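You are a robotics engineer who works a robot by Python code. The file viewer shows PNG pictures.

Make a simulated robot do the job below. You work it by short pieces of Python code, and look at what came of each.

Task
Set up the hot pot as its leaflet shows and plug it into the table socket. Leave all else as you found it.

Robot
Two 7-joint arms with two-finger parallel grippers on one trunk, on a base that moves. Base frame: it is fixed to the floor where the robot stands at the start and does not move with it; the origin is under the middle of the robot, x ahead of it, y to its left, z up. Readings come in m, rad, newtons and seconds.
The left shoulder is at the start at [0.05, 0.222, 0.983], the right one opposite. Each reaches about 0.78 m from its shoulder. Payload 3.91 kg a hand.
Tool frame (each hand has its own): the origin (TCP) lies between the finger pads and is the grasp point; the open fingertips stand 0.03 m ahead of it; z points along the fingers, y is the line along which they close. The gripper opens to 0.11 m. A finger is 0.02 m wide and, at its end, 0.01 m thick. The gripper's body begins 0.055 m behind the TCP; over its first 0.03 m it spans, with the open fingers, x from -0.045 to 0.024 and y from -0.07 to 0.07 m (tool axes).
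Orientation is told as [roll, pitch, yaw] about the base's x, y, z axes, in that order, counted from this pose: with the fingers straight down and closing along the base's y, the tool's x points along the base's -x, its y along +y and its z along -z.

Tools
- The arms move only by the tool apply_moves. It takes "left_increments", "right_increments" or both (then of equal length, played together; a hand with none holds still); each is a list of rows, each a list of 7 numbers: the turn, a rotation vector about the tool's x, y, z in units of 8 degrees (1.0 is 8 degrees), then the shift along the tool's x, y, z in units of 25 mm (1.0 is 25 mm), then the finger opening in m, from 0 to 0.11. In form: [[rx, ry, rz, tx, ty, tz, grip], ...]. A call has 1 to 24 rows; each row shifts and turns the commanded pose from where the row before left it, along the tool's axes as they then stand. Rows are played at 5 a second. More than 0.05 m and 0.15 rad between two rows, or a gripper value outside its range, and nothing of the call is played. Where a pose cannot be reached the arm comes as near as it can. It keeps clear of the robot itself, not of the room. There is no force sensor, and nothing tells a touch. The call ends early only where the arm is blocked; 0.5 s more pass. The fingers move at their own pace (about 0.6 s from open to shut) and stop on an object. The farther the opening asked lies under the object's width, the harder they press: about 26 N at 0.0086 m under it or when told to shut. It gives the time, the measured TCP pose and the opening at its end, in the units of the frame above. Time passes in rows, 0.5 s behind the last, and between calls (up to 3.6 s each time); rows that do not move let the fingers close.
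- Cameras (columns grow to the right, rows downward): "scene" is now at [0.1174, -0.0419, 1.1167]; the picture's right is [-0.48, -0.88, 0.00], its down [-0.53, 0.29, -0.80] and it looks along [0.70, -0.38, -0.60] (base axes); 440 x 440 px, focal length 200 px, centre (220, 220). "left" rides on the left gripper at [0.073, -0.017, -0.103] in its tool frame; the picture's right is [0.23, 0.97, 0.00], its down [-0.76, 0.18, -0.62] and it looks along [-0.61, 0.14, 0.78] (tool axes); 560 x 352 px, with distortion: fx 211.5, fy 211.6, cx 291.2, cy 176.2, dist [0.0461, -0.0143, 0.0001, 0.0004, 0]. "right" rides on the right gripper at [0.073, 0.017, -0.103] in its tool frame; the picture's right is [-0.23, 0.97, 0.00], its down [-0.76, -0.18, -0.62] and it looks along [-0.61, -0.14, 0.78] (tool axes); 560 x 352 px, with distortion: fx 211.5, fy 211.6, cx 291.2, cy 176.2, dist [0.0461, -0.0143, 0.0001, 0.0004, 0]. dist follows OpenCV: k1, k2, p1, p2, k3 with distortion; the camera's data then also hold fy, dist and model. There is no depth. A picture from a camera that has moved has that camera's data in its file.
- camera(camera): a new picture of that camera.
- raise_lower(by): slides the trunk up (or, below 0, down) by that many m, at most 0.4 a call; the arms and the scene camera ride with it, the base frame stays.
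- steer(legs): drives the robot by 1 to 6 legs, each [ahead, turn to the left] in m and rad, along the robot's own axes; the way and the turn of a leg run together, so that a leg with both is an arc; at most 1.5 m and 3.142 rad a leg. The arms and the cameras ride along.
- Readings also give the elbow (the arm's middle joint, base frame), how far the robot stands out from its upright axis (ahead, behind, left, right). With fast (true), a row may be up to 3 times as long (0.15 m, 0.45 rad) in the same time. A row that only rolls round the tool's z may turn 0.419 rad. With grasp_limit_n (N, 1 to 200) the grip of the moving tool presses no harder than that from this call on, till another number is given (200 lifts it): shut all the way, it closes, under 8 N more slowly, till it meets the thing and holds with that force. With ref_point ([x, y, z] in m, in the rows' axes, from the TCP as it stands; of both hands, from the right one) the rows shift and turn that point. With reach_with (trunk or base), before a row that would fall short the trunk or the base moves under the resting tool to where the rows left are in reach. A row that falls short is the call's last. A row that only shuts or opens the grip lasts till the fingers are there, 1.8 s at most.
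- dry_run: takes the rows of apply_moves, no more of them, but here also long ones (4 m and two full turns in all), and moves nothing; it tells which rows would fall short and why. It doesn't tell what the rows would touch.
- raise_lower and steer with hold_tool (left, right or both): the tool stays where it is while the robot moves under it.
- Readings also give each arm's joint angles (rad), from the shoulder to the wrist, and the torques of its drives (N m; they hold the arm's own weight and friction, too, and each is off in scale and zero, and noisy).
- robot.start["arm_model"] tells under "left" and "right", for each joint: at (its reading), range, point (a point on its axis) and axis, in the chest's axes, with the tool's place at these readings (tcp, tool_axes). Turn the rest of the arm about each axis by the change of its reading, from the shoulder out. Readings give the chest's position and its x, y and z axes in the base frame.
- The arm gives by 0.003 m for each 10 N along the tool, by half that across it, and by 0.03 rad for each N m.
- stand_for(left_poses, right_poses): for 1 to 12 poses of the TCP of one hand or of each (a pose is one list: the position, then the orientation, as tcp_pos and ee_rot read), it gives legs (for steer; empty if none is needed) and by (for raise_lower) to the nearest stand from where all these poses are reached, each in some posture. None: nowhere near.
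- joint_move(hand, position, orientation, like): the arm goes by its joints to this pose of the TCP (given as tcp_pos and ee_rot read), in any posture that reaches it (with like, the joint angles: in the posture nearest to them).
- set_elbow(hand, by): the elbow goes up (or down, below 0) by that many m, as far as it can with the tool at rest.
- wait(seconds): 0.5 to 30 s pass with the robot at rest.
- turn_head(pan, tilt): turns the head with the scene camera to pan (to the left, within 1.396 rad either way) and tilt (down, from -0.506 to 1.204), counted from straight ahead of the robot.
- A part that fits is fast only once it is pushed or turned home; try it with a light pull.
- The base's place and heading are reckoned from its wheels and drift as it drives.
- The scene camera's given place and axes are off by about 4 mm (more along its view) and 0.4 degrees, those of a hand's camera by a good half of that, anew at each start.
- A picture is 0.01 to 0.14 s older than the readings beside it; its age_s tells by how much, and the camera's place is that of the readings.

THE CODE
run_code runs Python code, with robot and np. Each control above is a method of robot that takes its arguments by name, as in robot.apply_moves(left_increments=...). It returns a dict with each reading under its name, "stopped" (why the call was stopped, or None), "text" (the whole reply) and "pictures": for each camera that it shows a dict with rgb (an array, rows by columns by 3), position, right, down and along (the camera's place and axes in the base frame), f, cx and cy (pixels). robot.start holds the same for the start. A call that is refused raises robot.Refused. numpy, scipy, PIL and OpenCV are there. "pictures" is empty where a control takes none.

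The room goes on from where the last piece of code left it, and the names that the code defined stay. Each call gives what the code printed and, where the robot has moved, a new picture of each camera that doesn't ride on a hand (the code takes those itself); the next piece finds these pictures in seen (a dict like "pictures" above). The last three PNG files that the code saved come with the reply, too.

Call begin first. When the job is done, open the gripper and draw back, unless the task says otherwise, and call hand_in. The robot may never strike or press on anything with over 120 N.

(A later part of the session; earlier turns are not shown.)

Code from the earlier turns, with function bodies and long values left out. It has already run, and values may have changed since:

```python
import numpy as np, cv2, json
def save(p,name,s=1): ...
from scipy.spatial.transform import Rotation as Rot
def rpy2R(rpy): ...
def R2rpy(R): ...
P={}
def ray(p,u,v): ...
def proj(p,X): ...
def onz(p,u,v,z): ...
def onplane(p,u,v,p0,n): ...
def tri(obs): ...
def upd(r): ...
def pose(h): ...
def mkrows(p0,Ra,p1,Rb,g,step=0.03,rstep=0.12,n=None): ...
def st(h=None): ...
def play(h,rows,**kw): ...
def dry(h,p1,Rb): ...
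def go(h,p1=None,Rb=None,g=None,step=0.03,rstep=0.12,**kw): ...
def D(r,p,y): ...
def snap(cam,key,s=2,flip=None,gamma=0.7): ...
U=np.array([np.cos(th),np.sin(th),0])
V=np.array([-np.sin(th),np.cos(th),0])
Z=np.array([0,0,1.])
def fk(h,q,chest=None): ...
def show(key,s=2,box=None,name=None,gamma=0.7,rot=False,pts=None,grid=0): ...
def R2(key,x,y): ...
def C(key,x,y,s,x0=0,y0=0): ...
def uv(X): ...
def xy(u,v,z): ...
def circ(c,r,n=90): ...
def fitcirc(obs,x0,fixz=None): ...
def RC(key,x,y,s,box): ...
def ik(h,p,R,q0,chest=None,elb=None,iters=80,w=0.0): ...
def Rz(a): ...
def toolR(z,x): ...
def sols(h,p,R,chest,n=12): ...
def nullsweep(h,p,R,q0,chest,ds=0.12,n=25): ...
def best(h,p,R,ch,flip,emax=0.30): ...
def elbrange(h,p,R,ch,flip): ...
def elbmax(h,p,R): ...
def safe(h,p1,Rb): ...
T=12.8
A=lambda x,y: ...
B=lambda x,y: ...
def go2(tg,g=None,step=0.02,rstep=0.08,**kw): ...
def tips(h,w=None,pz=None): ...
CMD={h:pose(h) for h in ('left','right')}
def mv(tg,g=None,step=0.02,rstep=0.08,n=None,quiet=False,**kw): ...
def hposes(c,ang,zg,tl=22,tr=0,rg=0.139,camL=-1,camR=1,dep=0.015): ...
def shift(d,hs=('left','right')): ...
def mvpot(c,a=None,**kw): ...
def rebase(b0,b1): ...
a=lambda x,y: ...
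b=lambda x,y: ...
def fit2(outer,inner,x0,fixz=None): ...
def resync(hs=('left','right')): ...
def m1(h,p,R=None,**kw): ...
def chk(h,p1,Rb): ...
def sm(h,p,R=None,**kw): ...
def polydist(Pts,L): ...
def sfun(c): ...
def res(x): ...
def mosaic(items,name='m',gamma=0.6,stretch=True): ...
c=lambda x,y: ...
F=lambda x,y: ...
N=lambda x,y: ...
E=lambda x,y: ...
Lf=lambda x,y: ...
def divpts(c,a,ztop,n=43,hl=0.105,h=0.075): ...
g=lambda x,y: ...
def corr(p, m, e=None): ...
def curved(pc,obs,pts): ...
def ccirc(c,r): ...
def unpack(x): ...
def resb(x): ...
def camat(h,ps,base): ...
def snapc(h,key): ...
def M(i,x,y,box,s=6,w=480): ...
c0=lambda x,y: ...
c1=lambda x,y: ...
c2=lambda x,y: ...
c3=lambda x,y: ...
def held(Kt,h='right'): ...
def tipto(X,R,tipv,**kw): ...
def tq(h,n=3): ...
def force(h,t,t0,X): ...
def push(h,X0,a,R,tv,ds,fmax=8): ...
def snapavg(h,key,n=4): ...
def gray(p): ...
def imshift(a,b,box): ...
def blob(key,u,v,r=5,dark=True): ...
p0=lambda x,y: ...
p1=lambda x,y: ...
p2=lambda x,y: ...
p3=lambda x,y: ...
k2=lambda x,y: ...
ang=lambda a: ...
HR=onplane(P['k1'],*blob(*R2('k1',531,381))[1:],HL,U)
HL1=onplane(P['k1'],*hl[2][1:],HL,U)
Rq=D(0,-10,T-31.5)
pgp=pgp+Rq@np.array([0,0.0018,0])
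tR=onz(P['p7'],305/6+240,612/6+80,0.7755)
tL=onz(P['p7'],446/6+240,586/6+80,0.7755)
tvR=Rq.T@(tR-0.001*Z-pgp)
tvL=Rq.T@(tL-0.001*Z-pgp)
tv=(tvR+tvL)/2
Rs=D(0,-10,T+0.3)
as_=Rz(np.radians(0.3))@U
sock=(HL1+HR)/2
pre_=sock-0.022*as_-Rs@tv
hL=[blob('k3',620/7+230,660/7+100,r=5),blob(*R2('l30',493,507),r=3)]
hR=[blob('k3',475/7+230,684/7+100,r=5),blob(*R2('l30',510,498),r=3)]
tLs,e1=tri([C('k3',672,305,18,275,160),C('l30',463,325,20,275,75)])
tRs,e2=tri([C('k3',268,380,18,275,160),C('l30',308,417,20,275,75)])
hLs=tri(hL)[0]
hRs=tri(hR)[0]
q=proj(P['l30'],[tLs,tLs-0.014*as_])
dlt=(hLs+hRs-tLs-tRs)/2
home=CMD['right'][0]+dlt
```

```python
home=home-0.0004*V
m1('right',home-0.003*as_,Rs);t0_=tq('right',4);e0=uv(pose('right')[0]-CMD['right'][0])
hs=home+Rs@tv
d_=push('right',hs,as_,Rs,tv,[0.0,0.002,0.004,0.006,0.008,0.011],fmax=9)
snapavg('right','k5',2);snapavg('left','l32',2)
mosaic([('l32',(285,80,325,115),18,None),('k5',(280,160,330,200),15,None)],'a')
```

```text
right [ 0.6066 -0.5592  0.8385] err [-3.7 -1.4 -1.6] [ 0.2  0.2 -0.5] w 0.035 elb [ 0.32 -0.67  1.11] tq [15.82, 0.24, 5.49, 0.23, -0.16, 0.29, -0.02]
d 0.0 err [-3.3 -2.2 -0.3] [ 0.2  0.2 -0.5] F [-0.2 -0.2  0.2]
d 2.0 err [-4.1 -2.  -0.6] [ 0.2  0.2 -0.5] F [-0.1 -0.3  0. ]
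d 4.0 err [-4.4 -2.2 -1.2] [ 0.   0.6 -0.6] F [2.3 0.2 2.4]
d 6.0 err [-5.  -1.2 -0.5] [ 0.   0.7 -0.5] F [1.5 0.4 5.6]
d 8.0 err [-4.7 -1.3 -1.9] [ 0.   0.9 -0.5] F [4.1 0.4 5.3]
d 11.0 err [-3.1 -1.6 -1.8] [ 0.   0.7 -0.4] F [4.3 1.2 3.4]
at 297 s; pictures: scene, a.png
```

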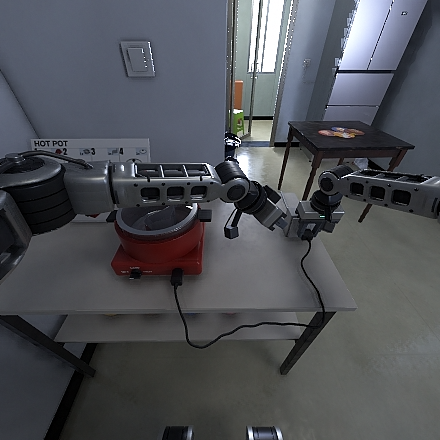

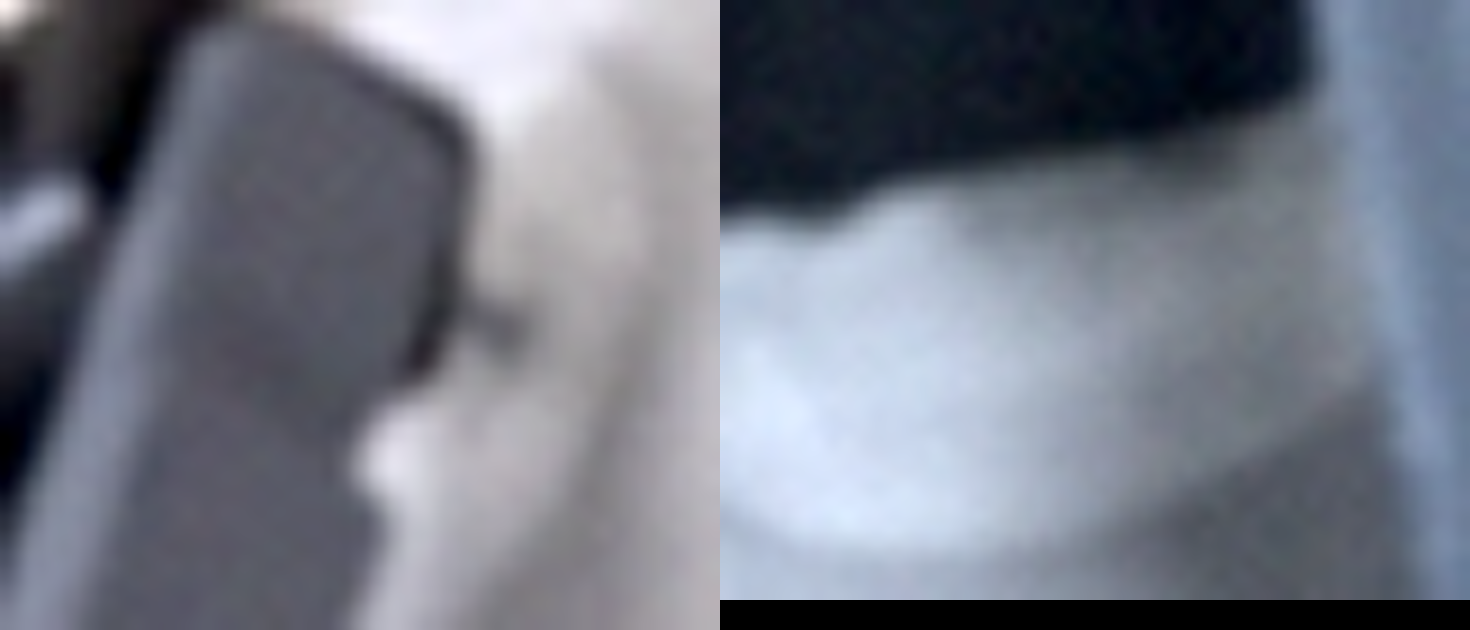

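```python
hs=hs-0.0009*Z
Rs=D(0,-10.4,T+0.3)
d_=push('right',hs,as_,Rs,tv,[0.011,0.014,0.017,0.019,0.021,0.023,0.025,0.027,0.029],fmax=16)
snapavg('right','k6',2);snapavg('left','l33',3)
mosaic([('l33',(280,70,340,125),12,None),('k6',(265,150,345,205),9,None)],'a')
```

```text
d 11.0 err [-3.9 -1.7 -1.2] [ 0.1  0.2 -0.6] F [1.  1.2 2.7]
d 14.0 err [-6.6 -2.5 -1.1] [-0.2  0.5 -0.8] F [4.9 2.4 1.6]
d 17.0 err [-6.4 -1.5  0.6] [-0.2  0.7 -0.7] F [7.8 2.4 1. ]
d 19.0 err [-8.3 -2.4 -0.8] [-0.2  0.8 -0.4] F [12.   2.  -1.4]
d 21.0 err [-9.8 -1.5 -1.4] [-0.2  0.9 -0.5] F [15.1  1.1 -2. ]
d 23.0 err [-10.8  -1.5  -0.6] [-0.3  1.3 -0.4] F [18.2  2.7 -2.3]
at 303 s; pictures: scene, a.png
```

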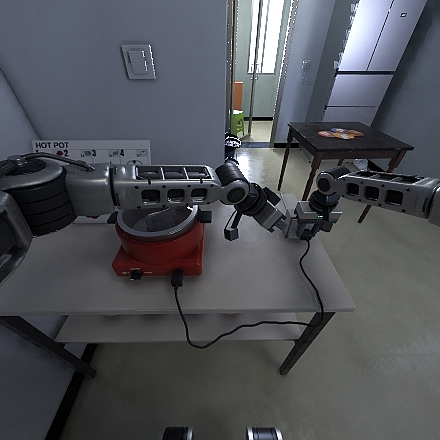

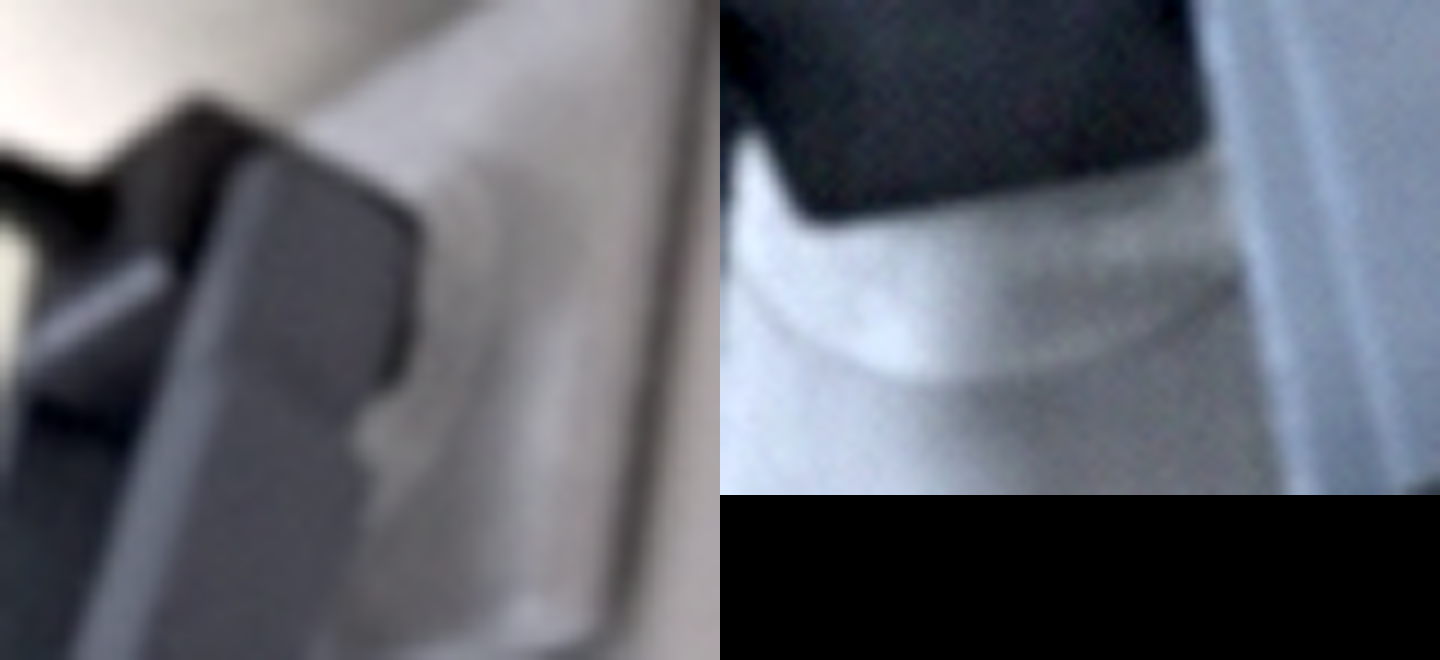

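```python
mosaic([('k1',(415,25,480,90),11,None),('k0',(505,0,560,60),11,None)],'a')
for k,o in dict(k1=[R2('k1',226,607),R2('k1',270,558)],k0=[R2('k0',28,665),R2('k0',92,611)]).items():
    a_,b_=[onz(P[kk],u,v,0.7745) for kk,u,v in o];print(k,np.linalg.norm(a_-b_))
# advance of the plug since l31 (tips about 5 mm out), from the left pictures
print('socket shift',imshift(P['l31'],P['l33'],(325,62,365,135)))
mosaic([('l31',(262,60,342,125),9,None),('l33',(262,60,342,125),9,None)],'b')
```

```text
k1 0.017835463621851278
k0 0.019446570964344993
socket shift [1.01 0.35]
at 303 s; pictures: a.png, b.png
```

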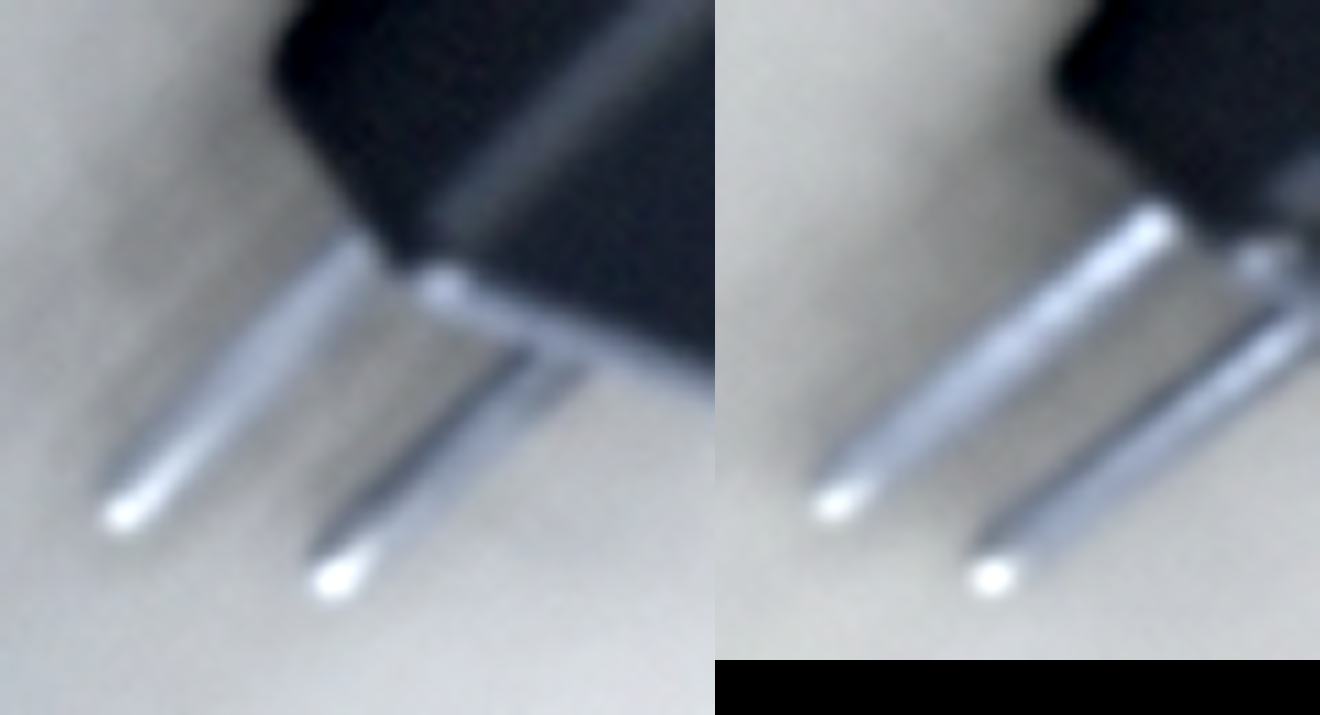

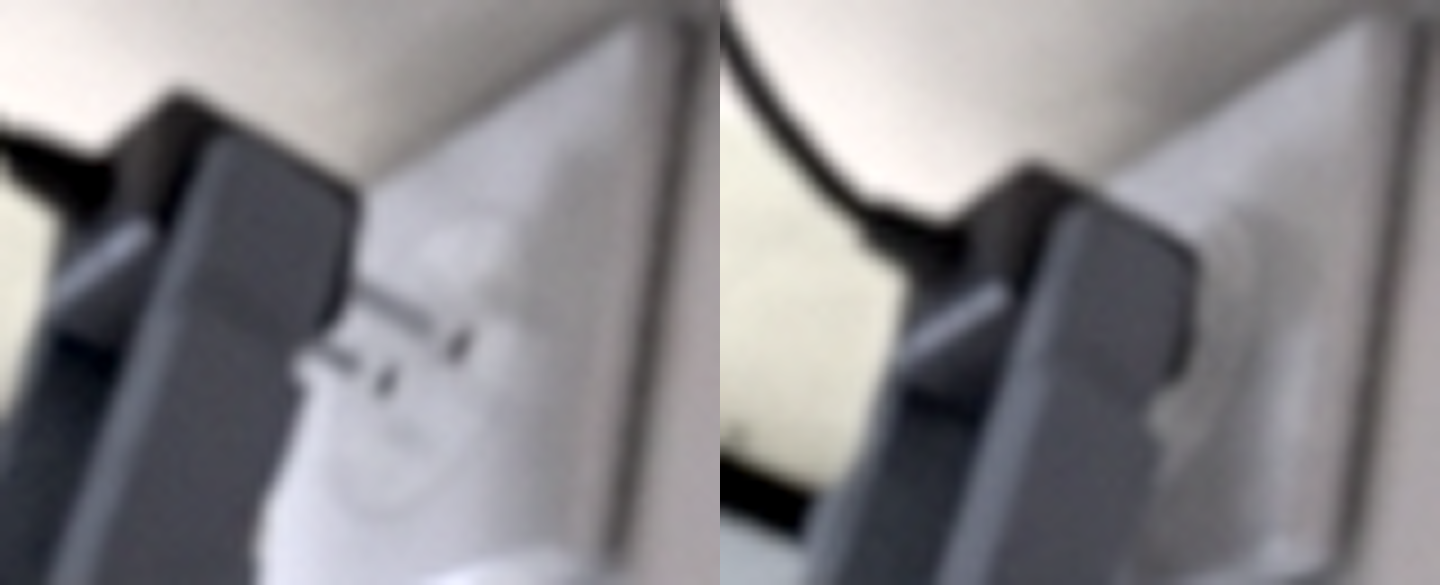

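```python
print(hs,as_,tv,uv(hs))
st()
print(list(P.keys())[-20:])
```

```text
[ 0.7628 -0.3978  0.8132] [0.974  0.2267 0.    ] [-0.0372  0.0006  0.033 ] [ 0.6557 -0.5569  0.8132]
left pos [ 0.6323 -0.2895  0.9416] rpy [  0.3 -45.3 -52.7] w 0.0199 q [1.531, 0.141, -1.724, 1.365, 1.438, -0.625, 0.175] tq [14.92, 1.36, 5.43, -0.31, 0.04, 0.61, -0.07] elb [0.3836, 0.0493, 1.1225]
right pos [ 0.7337 -0.4067  0.8383] rpy [ 0.  -9.1 12.7] w 0.035 q [1.492, 0.585, -1.855, 1.021, 1.618, -1.115, 0.438] tq [21.22, -2.27, 8.21, -1.77, -1.0, 3.94, -0.23] elb [0.4742, -0.559, 1.1105]
t 303.5 stopped None chest [0.0946, -0.2602, 1.1374] base [0.0978, -0.2615, 0.207]
['p7m', 'p7', 'p8m', 'p8', 'k3m', 'k3', 'l30m', 'l30', 'k4m', 'k4', 'l31m', 'l31', 'k5m', 'k5', 'l32m', 'l32', 'k6m', 'k6', 'l33m', 'l33']
at 303 s; pictures: none, as the robot has not moved
```

```python
snapavg('left','l34',4); snapavg('right','k7',3)
show('l34',2,name='a')
mosaic([('l31',(270,50,390,190),6,None),('l34',(270,50,390,190),6,None)],'b')
show('k7',2,name='c')
```

```text
at 303 s; pictures: a.png, b.png, c.png
```

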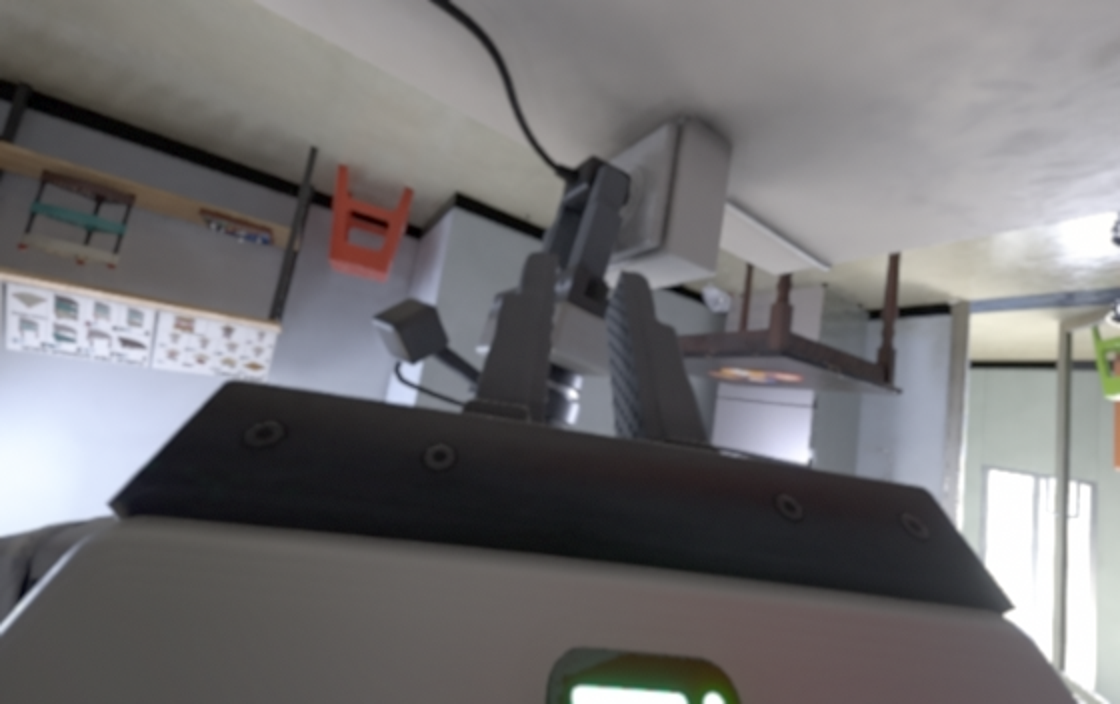

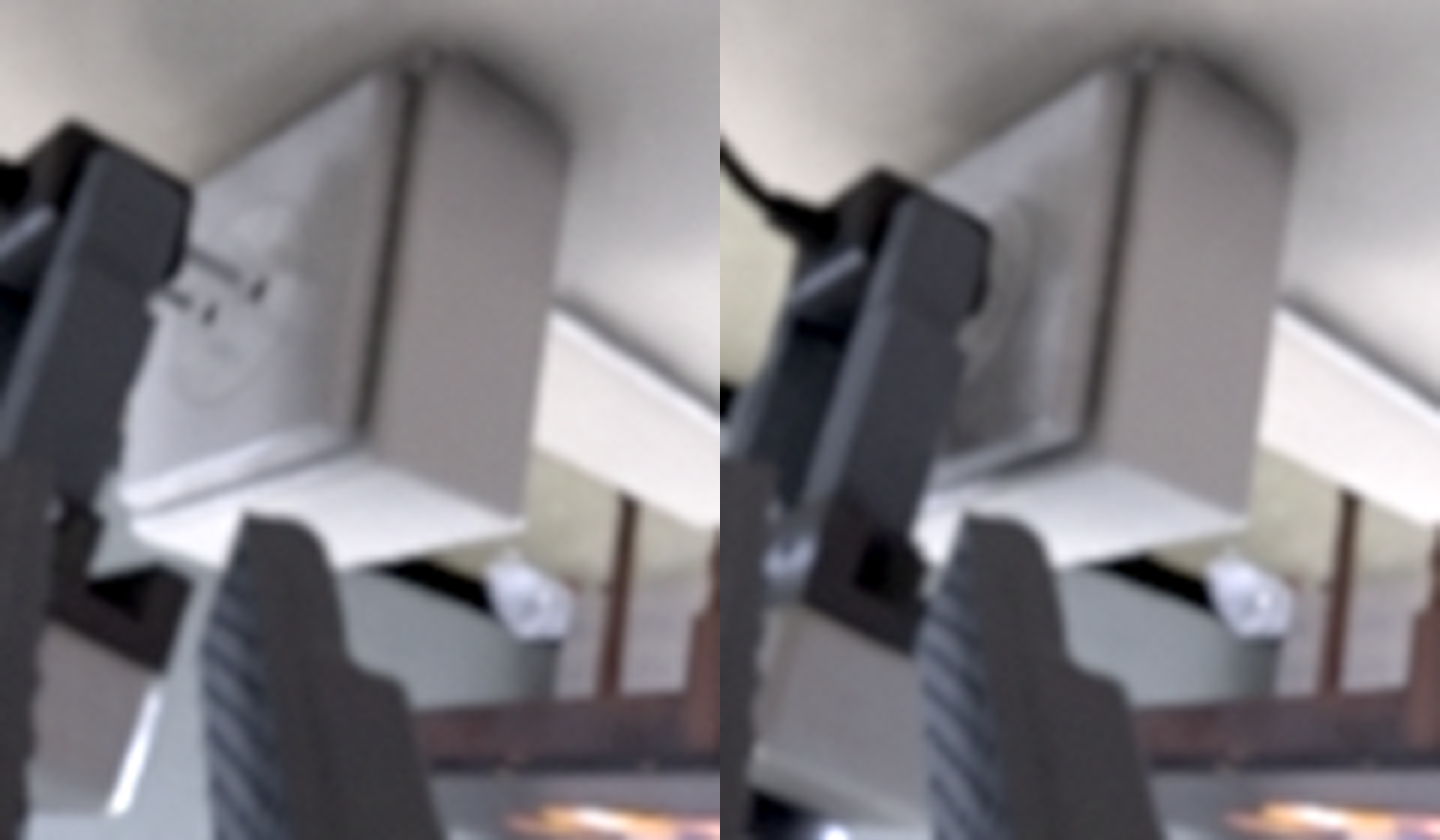

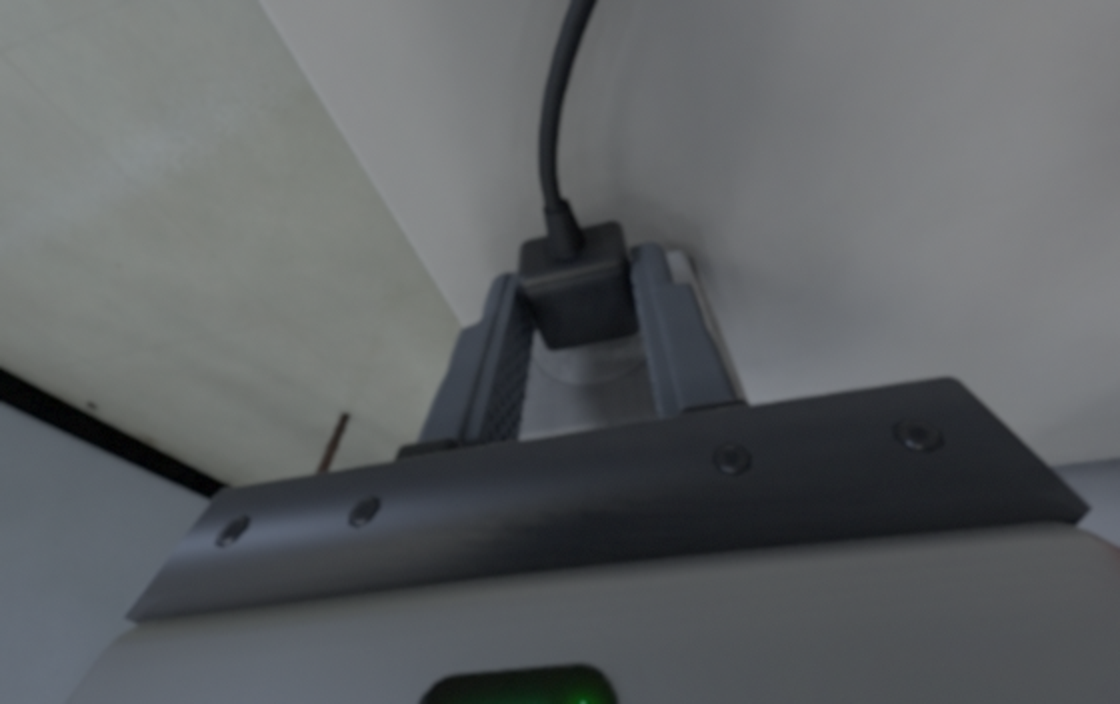

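```python
def stat(R):
    t=tq('right',2);p,Rm=pose('right');tip=p+Rm@tv
    print('tip',(uv(tip)*1e3).round(1),'err',(uv(p-CMD['right'][0])*1e3).round(1),np.degrees(Rot.from_matrix(Rm@R.T).as_rotvec()).round(1),'F',force('right',t,t0_,tip))
stat(Rs)
pv=tv-Rs.T@as_*0.010
hp=hs-0.010*as_
def sq(d,pitch,yaw,dv=0,dz=0,roll=0):
    R=D(roll,pitch,T+yaw)
    tipto(hp+d*as_+dv*V+dz*Z,R,pv,step=0.003,quiet=True);print((d,pitch,yaw,dv,dz),end=' ');stat(R);return R
R_=sq(0.023,-11.4,0.3)
R_=sq(0.025,-11.6,0.3)
R_=sq(0.027,-11.8,0.3)
snapavg('left','l35',4);snapavg('right','k8',3)
print(imshift(P['l34'],P['l35'],(325,62,365,135)),imshift(P['l34'],P['l35'],(285,75,312,120)))
mosaic([('l34',(270,50,390,190),6,None),('l35',(270,50,390,190),6,None)],'b')
```

```text
tip [ 667.3 -558.6  811.6] err [-10.8  -1.5  -0.6] [-0.3  1.3 -0.4] F [18.3  2.5 -2.2]
(0.023, -11.4, 0.3, 0, 0) tip [ 667.3 -559.   811.5] err [-10.9  -2.1  -1. ] [-0.   1.3 -0.3] F [16.7  2.2 -1.4]
(0.025, -11.6, 0.3, 0, 0) tip [ 670.9 -558.3  812.4] err [-9.2 -1.4 -0. ] [-0.   1.4 -0.4] F [15.1  2.1 -1.6]
(0.027, -11.8, 0.3, 0, 0) tip [ 670.7 -559.4  812. ] err [-11.4  -2.3  -0.3] [-0.3  1.4 -0.4] F [17.7  2.2 -2.4]
[-0.14  0.03] [2.24 0.64]
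at 307 s; pictures: scene, b.png
```

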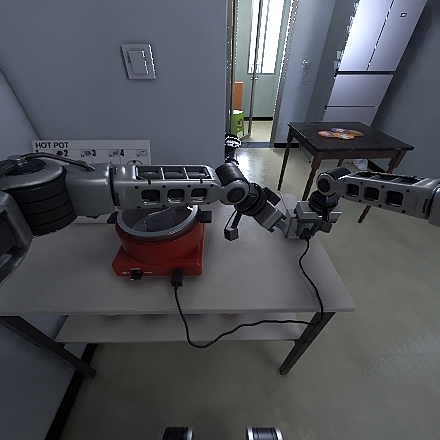

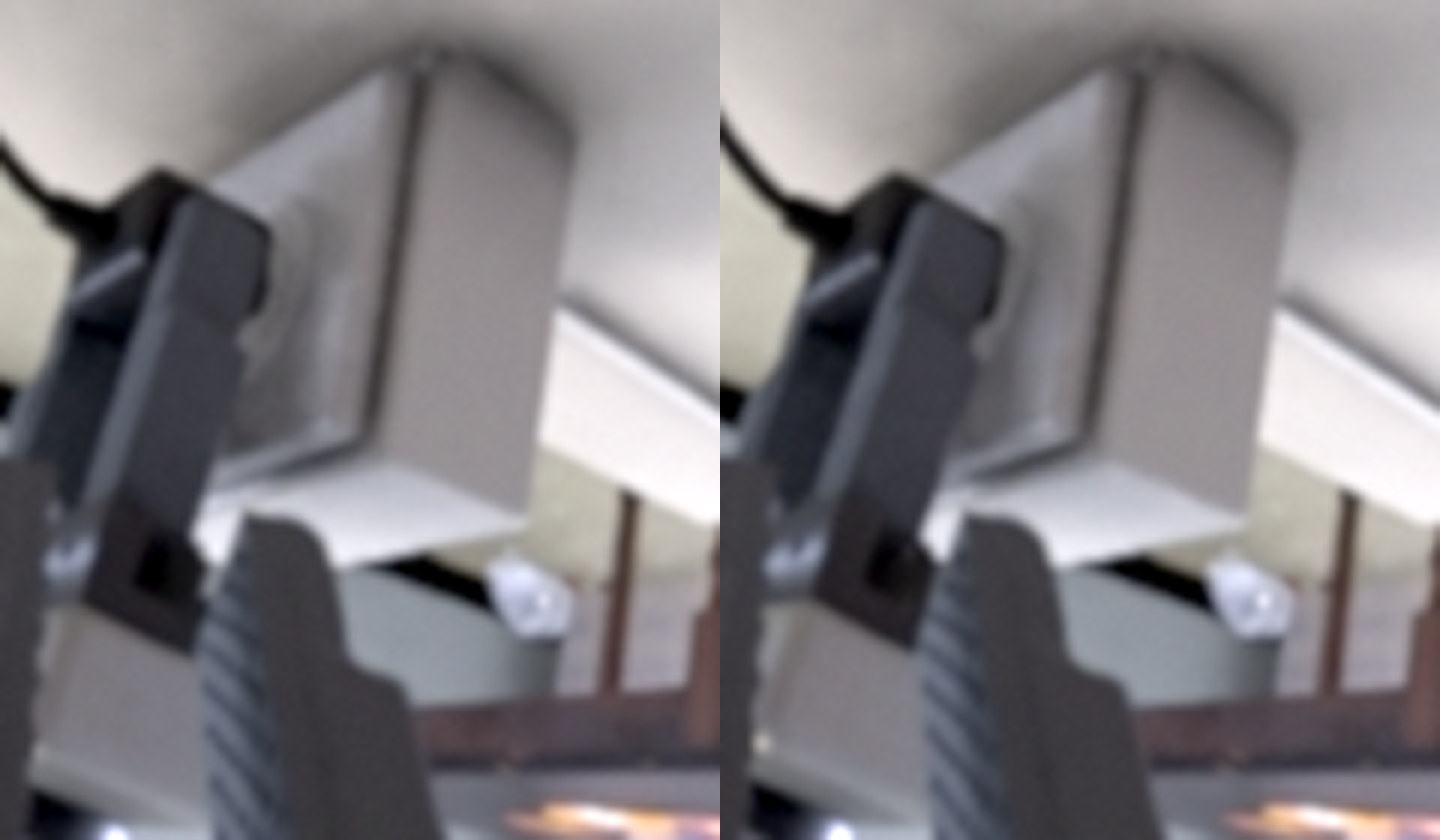

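```python
R_=sq(0.029,-12.1,0.3)
R_=sq(0.031,-12.4,0.3)
R_=sq(0.033,-12.7,0.3)
snapavg('left','l36',4);snapavg('right','k9',3)
print(imshift(P['l35'],P['l36'],(325,62,365,135)),imshift(P['l35'],P['l36'],(285,75,312,120)))
print(imshift(P['k7'],P['k9'],(262,110,315,172)))
mosaic([('l35',(270,50,390,190),6,None),('l36',(270,50,390,190),6,None)],'b')
```

```text
(0.029, -12.1, 0.3, 0, 0) tip [ 670.7 -559.3  812. ] err [-13.1  -2.2  -0.1] [-0.5  1.9 -0.4] F [21.5  2.1 -2.9]
(0.031, -12.4, 0.3, 0, 0) tip [ 670.9 -559.2  812.1] err [-14.8  -2.3   0.2] [-0.5  2.2 -0.2] F [29.5  2.  -5.7]
(0.033, -12.7, 0.3, 0, 0) tip [ 670.9 -559.1  812.1] err [-16.6  -2.3   0.4] [-0.5  2.5 -0.2] F [33.8  1.8 -6. ]
[ 0.56 -0.52] [ 0.68 -0.23]
[ 0.05 -0.19]
at 310 s; pictures: scene, b.png
```

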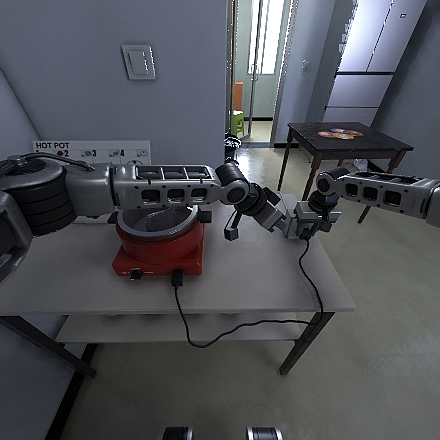

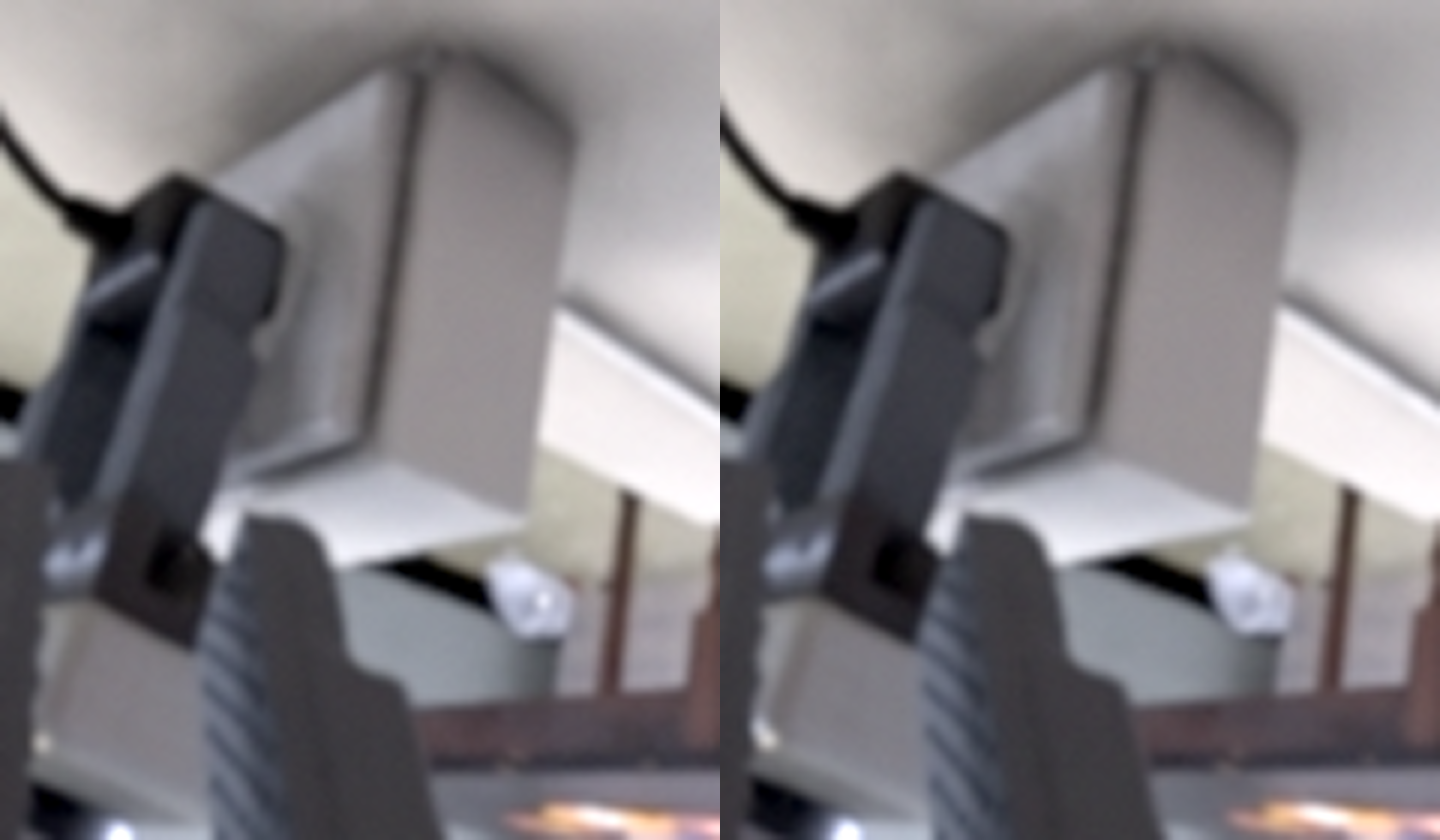

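```python
R_=sq(0.027,-11.8,0.3)
R_=sq(0.021,-11.0,0.3)
R_=sq(0.017,-10.6,0.3)
R_=sq(0.014,-10.3,0.3)
snapavg('left','l37',4)
print(imshift(P['l35'],P['l37'],(325,62,365,135)),imshift(P['l35'],P['l37'],(285,75,312,120)))
```

```text
(0.027, -11.8, 0.3, 0, 0) tip [ 671.  -559.1  812.2] err [-11.   -2.2  -0.1] [-0.5  1.5 -0.2] F [19.8  2.1 -2.5]
(0.021, -11.0, 0.3, 0, 0) tip [ 670.9 -559.3  812.1] err [-5.5 -2.3 -0.7] [-0.1  0.7 -0.4] F [ 6.1  2.  -0.3]
(0.017, -10.6, 0.3, 0, 0) tip [ 670.8 -559.2  812.2] err [-1.9 -2.2 -1. ] [ 0.1  0.  -0.2] F [-4.5  1.3  3.1]
(0.014, -10.3, 0.3, 0, 0) tip [ 670.8 -559.1  812.4] err [ 0.9 -2.2 -1.3] [ 0.2 -0.5 -0.2] F [-12.    1.7   4.9]
[-1.16  0.89] [-1.45  0.63]
at 314 s; pictures: scene
```

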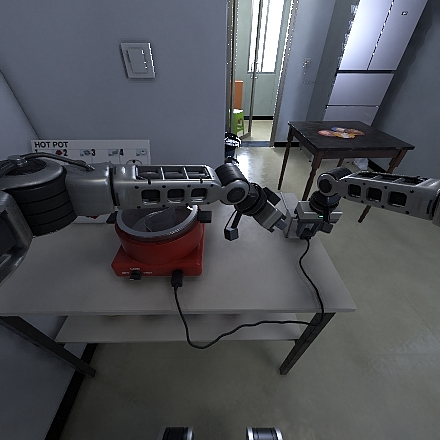

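```python
R_=sq(0.022,-11.1,0.3,dv=-0.0005)
R_=sq(0.028,-11.9,0.3,dv=-0.0005)
R_=sq(0.0195,-10.8,0.3,dv=-0.0005)
m1('right',CMD['right'][0],g=0.06,n=4)
snapavg('right','k10',3);snapavg('left','l38',4)
p,R=CMD['right']
m1('right',p-0.015*as_+0.03*Z,step=0.008)
snapavg('right','k11',3);snapavg('left','l39',4)
mosaic([('l38',(270,50,390,190),6,None),('l39',(270,50,390,190),6,None)],'b')
show('k11',2,name='c')
```

```text
(0.022, -11.1, 0.3, -0.0005, 0) tip [ 670.7 -559.1  812.1] err [-6.8 -1.7 -0.8] [-0.   0.5 -0.2] F [4.9 0.5 0.4]
(0.028, -11.9, 0.3, -0.0005, 0) tip [ 670.9 -559.2  812.2] err [-12.1  -1.7  -0.2] [-0.3  1.5 -0.3] F [17.8  0.6 -1.7]
(0.0195, -10.8, 0.3, -0.0005, 0) tip [ 670.8 -559.2  812.2] err [-4.3 -1.7 -0.9] [-0.   0.3 -0.3] F [-0.1  0.7  0.6]
right [ 0.6281 -0.5594  0.838 ] err [-4.4 -1.3 -0.7] [-0.   0.3 -0.3] w 0.0599 elb [ 0.33 -0.65  1.11] tq [16.4, 0.88, 5.11, -0.22, -0.04, 0.18, -0.06]
right [ 0.6136 -0.5594  0.8674] err [-3.9 -1.2 -1.3] [ 0.   0.2 -0.3] w 0.0599 elb [ 0.32 -0.67  1.13] tq [15.24, 0.04, 5.77, -0.46, -0.05, 0.11, -0.02]
at 320 s; pictures: scene, b.png, c.png
```

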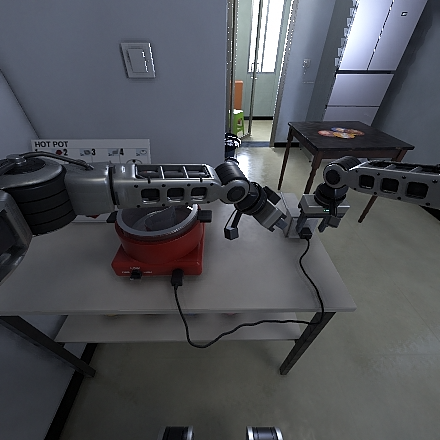

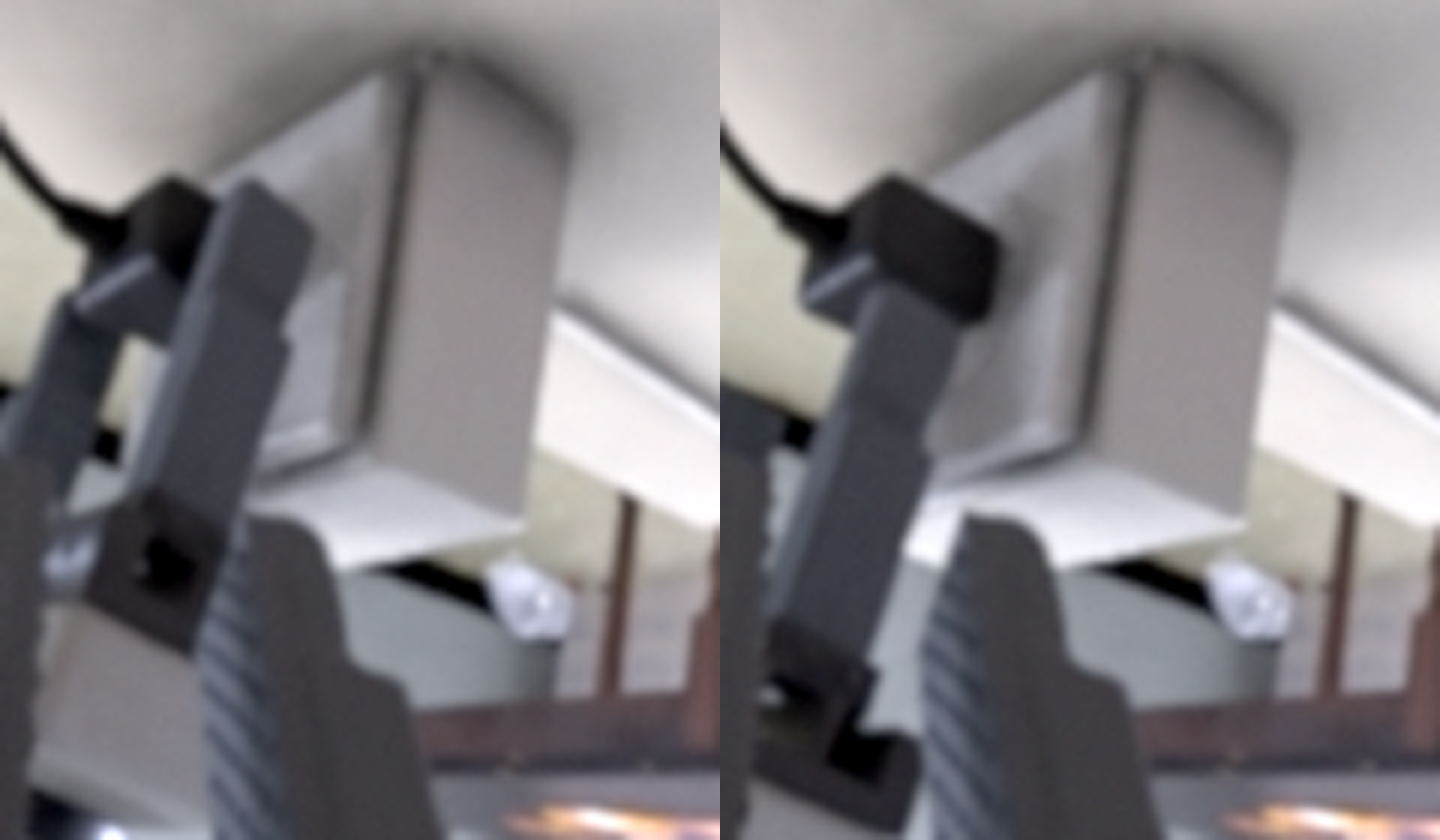

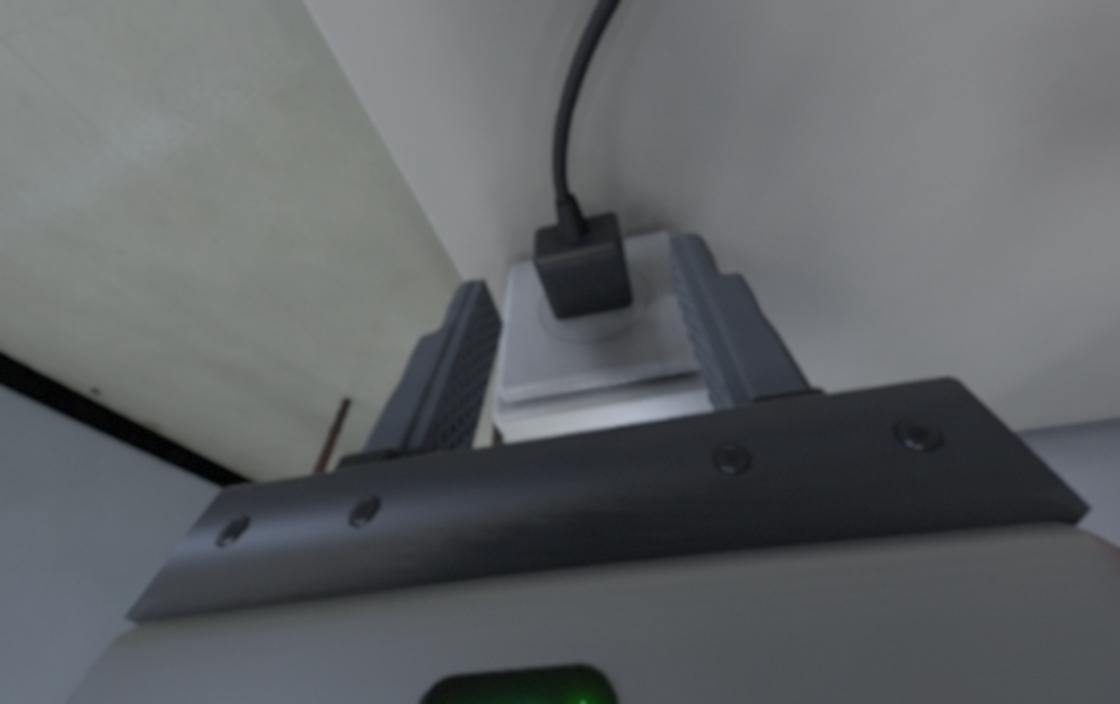

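```python
p,R=CMD['right']
m1('right',xy(0.615,-0.558,0.93),step=0.02)
sm('left',xy(0.50,-0.36,1.02),step=0.02)
sm('left',xy(0.42,-0.22,1.06),D(0,-40,T-50),step=0.03)
for R in (D(0,0,T+90),D(0,-15,T+90),D(0,10,T),D(0,0,T+60),D(0,-10,T+75)):
    c=R@np.array([0.073,0.017,-0.103]);cu=uv(c)
    p=xy(0.6535-cu[0],-0.575,0.90)
    print(uv(p),uv(p+c),chk('right',p,R))
```

```text
right [ 0.61   -0.5584  0.9311] err [-5.  -0.4  1.1] [ 0.1  0.3 -0.2] w 0.0599 elb [ 0.32 -0.68  1.16] tq [15.53, -0.05, 5.83, -0.6, -0.05, 0.14, -0.05]
left [ 0.4967 -0.3586  1.0198] err [-3.3  1.4 -0.2] [-0.1 -0.2 -0.2] w 0.0199 elb [0.37 0.04 1.18] tq [13.42, 1.06, 5.49, -1.49, -0.02, 0.53, -0.1]
left [ 0.4187 -0.2198  1.0611] err [-1.3  0.2  1.1] [-0.3 -0.2 -0.2] w 0.0199 elb [0.29 0.16 1.21] tq [9.81, 0.17, 4.25, -1.88, -0.1, 0.34, -0.11]
NOT OK right right hand would fall short: row 16 (row 16: the arm is stretched; short by 0.005 m and 0.087 rad; no clear posture reaches the last pose from here; it does with the base 0.1 m ahead and 0.0 to the left; it does with the tool turned by [0.052, -0.262, 0.0] rad about the base axes; with reach_with the robot looks for a place from which the rows are in reach) -0.377
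[ 0.6705 -0.575   0.9   ] [ 0.6535 -0.648   1.003 ] False
NOT OK right right hand would fall short: row 15, 16 (row 15: the arm is stretched; short by 0.004 m and 0.07 rad; no clear posture reaches the last pose from here; it does with the base 0.1 m ahead and 0.0 to the left; it does with the tool turned by [0.105, -0.489, -0.14] rad about the base axes; with reach_with the robot looks for a place from which the rows are in reach) -0.377
[ 0.6705 -0.575   0.9   ] [ 0.6535 -0.6722  0.9806] False
NOT OK right right hand would fall short: row 10, 11, 12, 13, 14, 15, 16 (row 10: the arm is stretched; short by 0.006 m and 0.017 rad; no clear posture reaches the last pose from here; it does with the base 0.2 m ahead and 0.0 to the left; with reach_with the robot looks for a place from which the rows are in reach) -0.377
[ 0.7075 -0.575   0.9   ] [ 0.6535 -0.558   1.0141] False
NOT OK right right hand would fall short: row 12, 13, 14, 15, 16 (row 12: the arm is stretched; short by 0.006 m and 0.052 rad; no clear posture reaches the last pose from here; it does with the base 0.1 m ahead and 0.0 to the left; it does with the tool turned by [-0.157, -0.506, 0.0] rad about the base axes; with reach_with the robot looks for a place from which the rows are in reach) -0.377
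[ 0.7047 -0.575   0.9   ] [ 0.6535 -0.6297  1.003 ] False
NOT OK right right hand would fall short: row 14, 15, 16 (row 14: the arm is stretched; short by 0.006 m and 0.07 rad; no clear posture reaches the last pose from here; it does with the base 0.1 m ahead and 0.0 to the left; it does with the tool turned by [-0.017, -0.524, -0.087] rad about the base axes; with reach_with the robot looks for a place from which the rows are in reach) -0.377
[ 0.6932 -0.575   0.9   ] [ 0.6535 -0.6573  0.9888] False
at 325 s; pictures: scene
```

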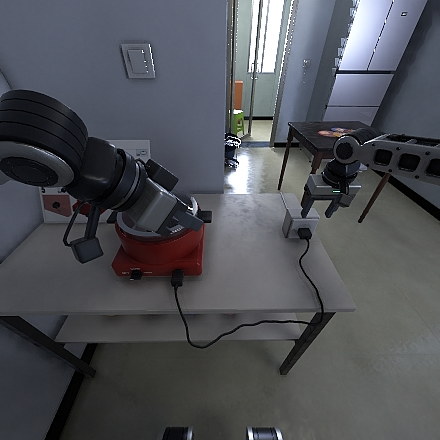

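```python
okp=[]
for R in (D(0,0,T+105),D(0,0,T+115),D(0,-15,T+115),D(0,-10,T+125)):
    c=R@np.array([0.073,0.017,-0.103]);cu=uv(c)
    p=xy(0.6535-cu[0],-0.60,0.905)
    ok=chk('right',p,R);print(uv(p),uv(p+c),ok)
    if ok: okp.append((p,R))
if okp:
    p,R=okp[0]
    m1('right',p+0.025*Z,R,step=0.02);m1('right',p,R,step=0.01)
    snapavg('right','k12',6);print(uv(P['k12m']['position']))
    show('k12',2,name='a')
    u,v=proj(P['k12m'],[xy(0.652,-0.558,0.82)])[0];u=int(u);v=int(v)
    mosaic([('k12',(u-60,max(v-55,0),u+60,v+55),8,None)],'b')
```

```text
[ 0.651 -0.6    0.905] [ 0.6535 -0.6749  1.008 ] True
[ 0.6381 -0.6     0.905 ] [ 0.6535 -0.6733  1.008 ] True
[ 0.6278 -0.6     0.905 ] [ 0.6535 -0.6953  0.9856] True
[ 0.6159 -0.6     0.905 ] [ 0.6535 -0.6833  0.9938] True
right [ 0.6465 -0.6003  0.9301] err [-4.6 -0.3  0.1] [0.3 0.  0.2] w 0.0599 elb [ 0.36 -0.61  1.13] tq [17.27, -0.21, 2.66, 0.14, -0.09, 0.13, 0.02]
right [ 0.6477 -0.6013  0.9045] err [-3.4 -1.3 -0.5] [0.1 0.  0.1] w 0.0599 elb [ 0.36 -0.61  1.12] tq [17.57, 0.75, 2.64, 0.47, -0.02, 0.1, -0.01]
[ 0.6494 -0.6769  1.0068]
at 331 s; pictures: scene, a.png, b.png
```

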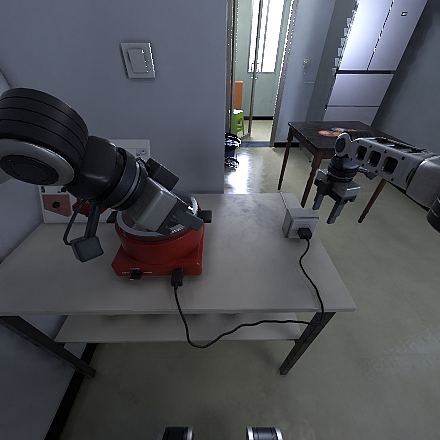

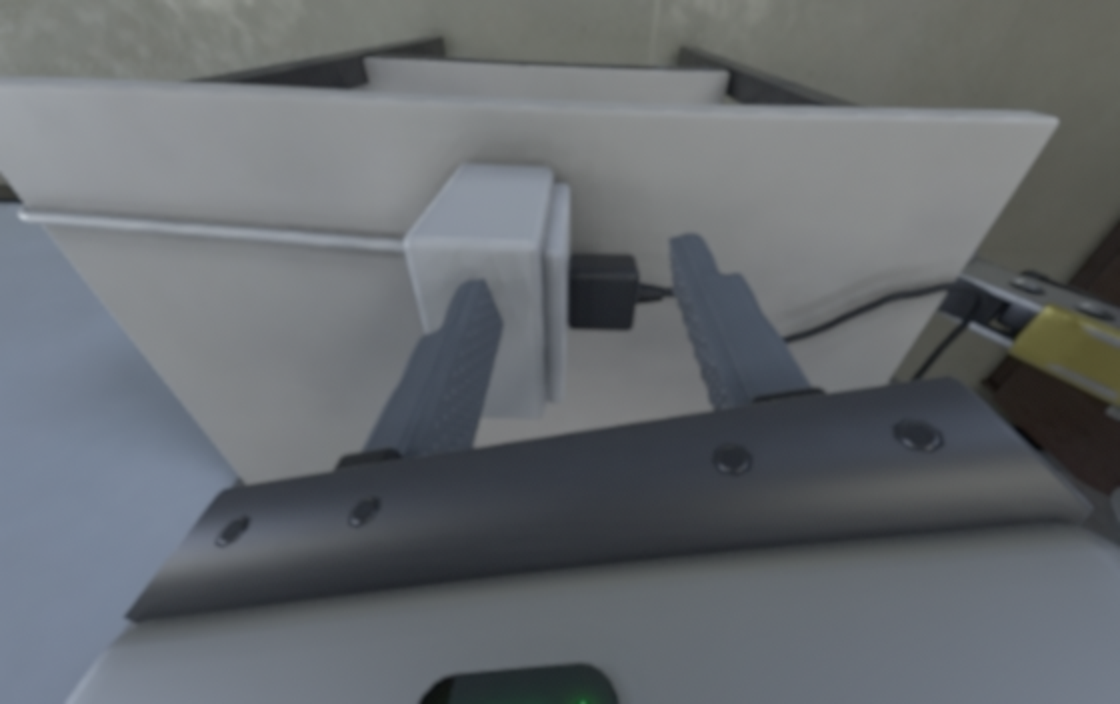

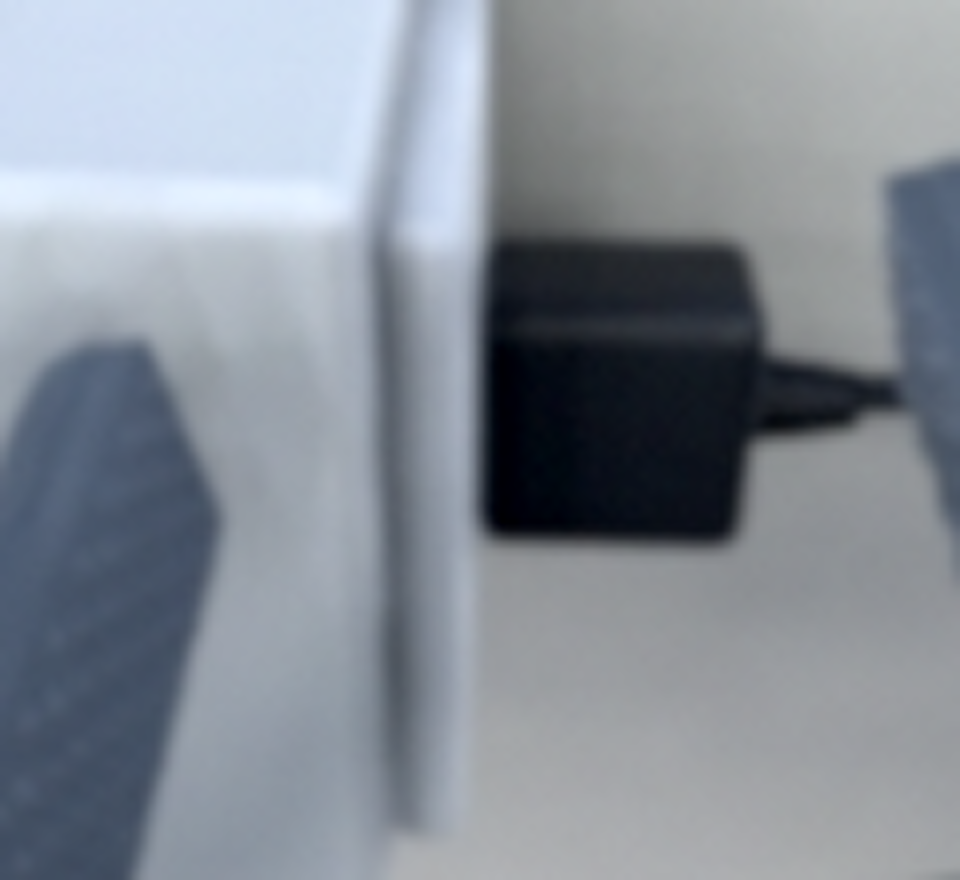

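```python
p,R=CMD['right']
m1('right',p+0.06*Z,step=0.02)
sm('right',xy(0.50,-0.58,1.0),D(0,-15,T+60),step=0.03)
sm('right',xy(0.40,-0.55,1.02),D(0,-25,T+10),step=0.03,g=0.08)
# left hand: view of inlet from the side
okp=[]
for R in (D(0,0,T-90),D(0,-10,T-90),D(0,-10,T-75)):
    c=R@np.array([0.073,-0.017,-0.103]);cu=uv(c)
    p=xy(0.470-cu[0],-0.19,0.93)
    ok=chk('left',p,R);print(uv(p),uv(p+c),ok)
snap('scene','fin0',2)
snapavg('right','k13',3);show('k13',2,name='a')
```

```text
right [ 0.6475 -0.6017  0.9654] err [-3.5 -1.7  0.4] [0.1 0.  0.1] w 0.0599 elb [ 0.36 -0.61  1.15] tq [17.69, 0.82, 3.36, 0.13, -0.05, -0.02, 0.01]
right [ 0.497  -0.5812  0.9986] err [-3.  -1.2 -1.4] [ 0.1 -0.2 -0.1] w 0.0599 elb [ 0.22 -0.76  1.16] tq [10.9, -1.34, 6.22, -0.1, 0.19, 0.31, -0.1]
right [ 0.3972 -0.5496  1.0198] err [-2.8  0.4 -0.2] [ 0.3 -0.1 -0.1] w 0.0802 elb [ 0.14 -0.79  1.15] tq [6.57, -1.49, 5.05, -0.52, -0.3, 0.33, 0.03]
[ 0.487 -0.19   0.93 ] [ 0.47  -0.117  1.033] True
[ 0.487 -0.19   0.93 ] [ 0.47   -0.1002  1.0188] True
[ 0.5097 -0.19    0.93  ] [ 0.47   -0.1077  1.0188] True
at 338 s; pictures: scene, fin0.png, a.png
```

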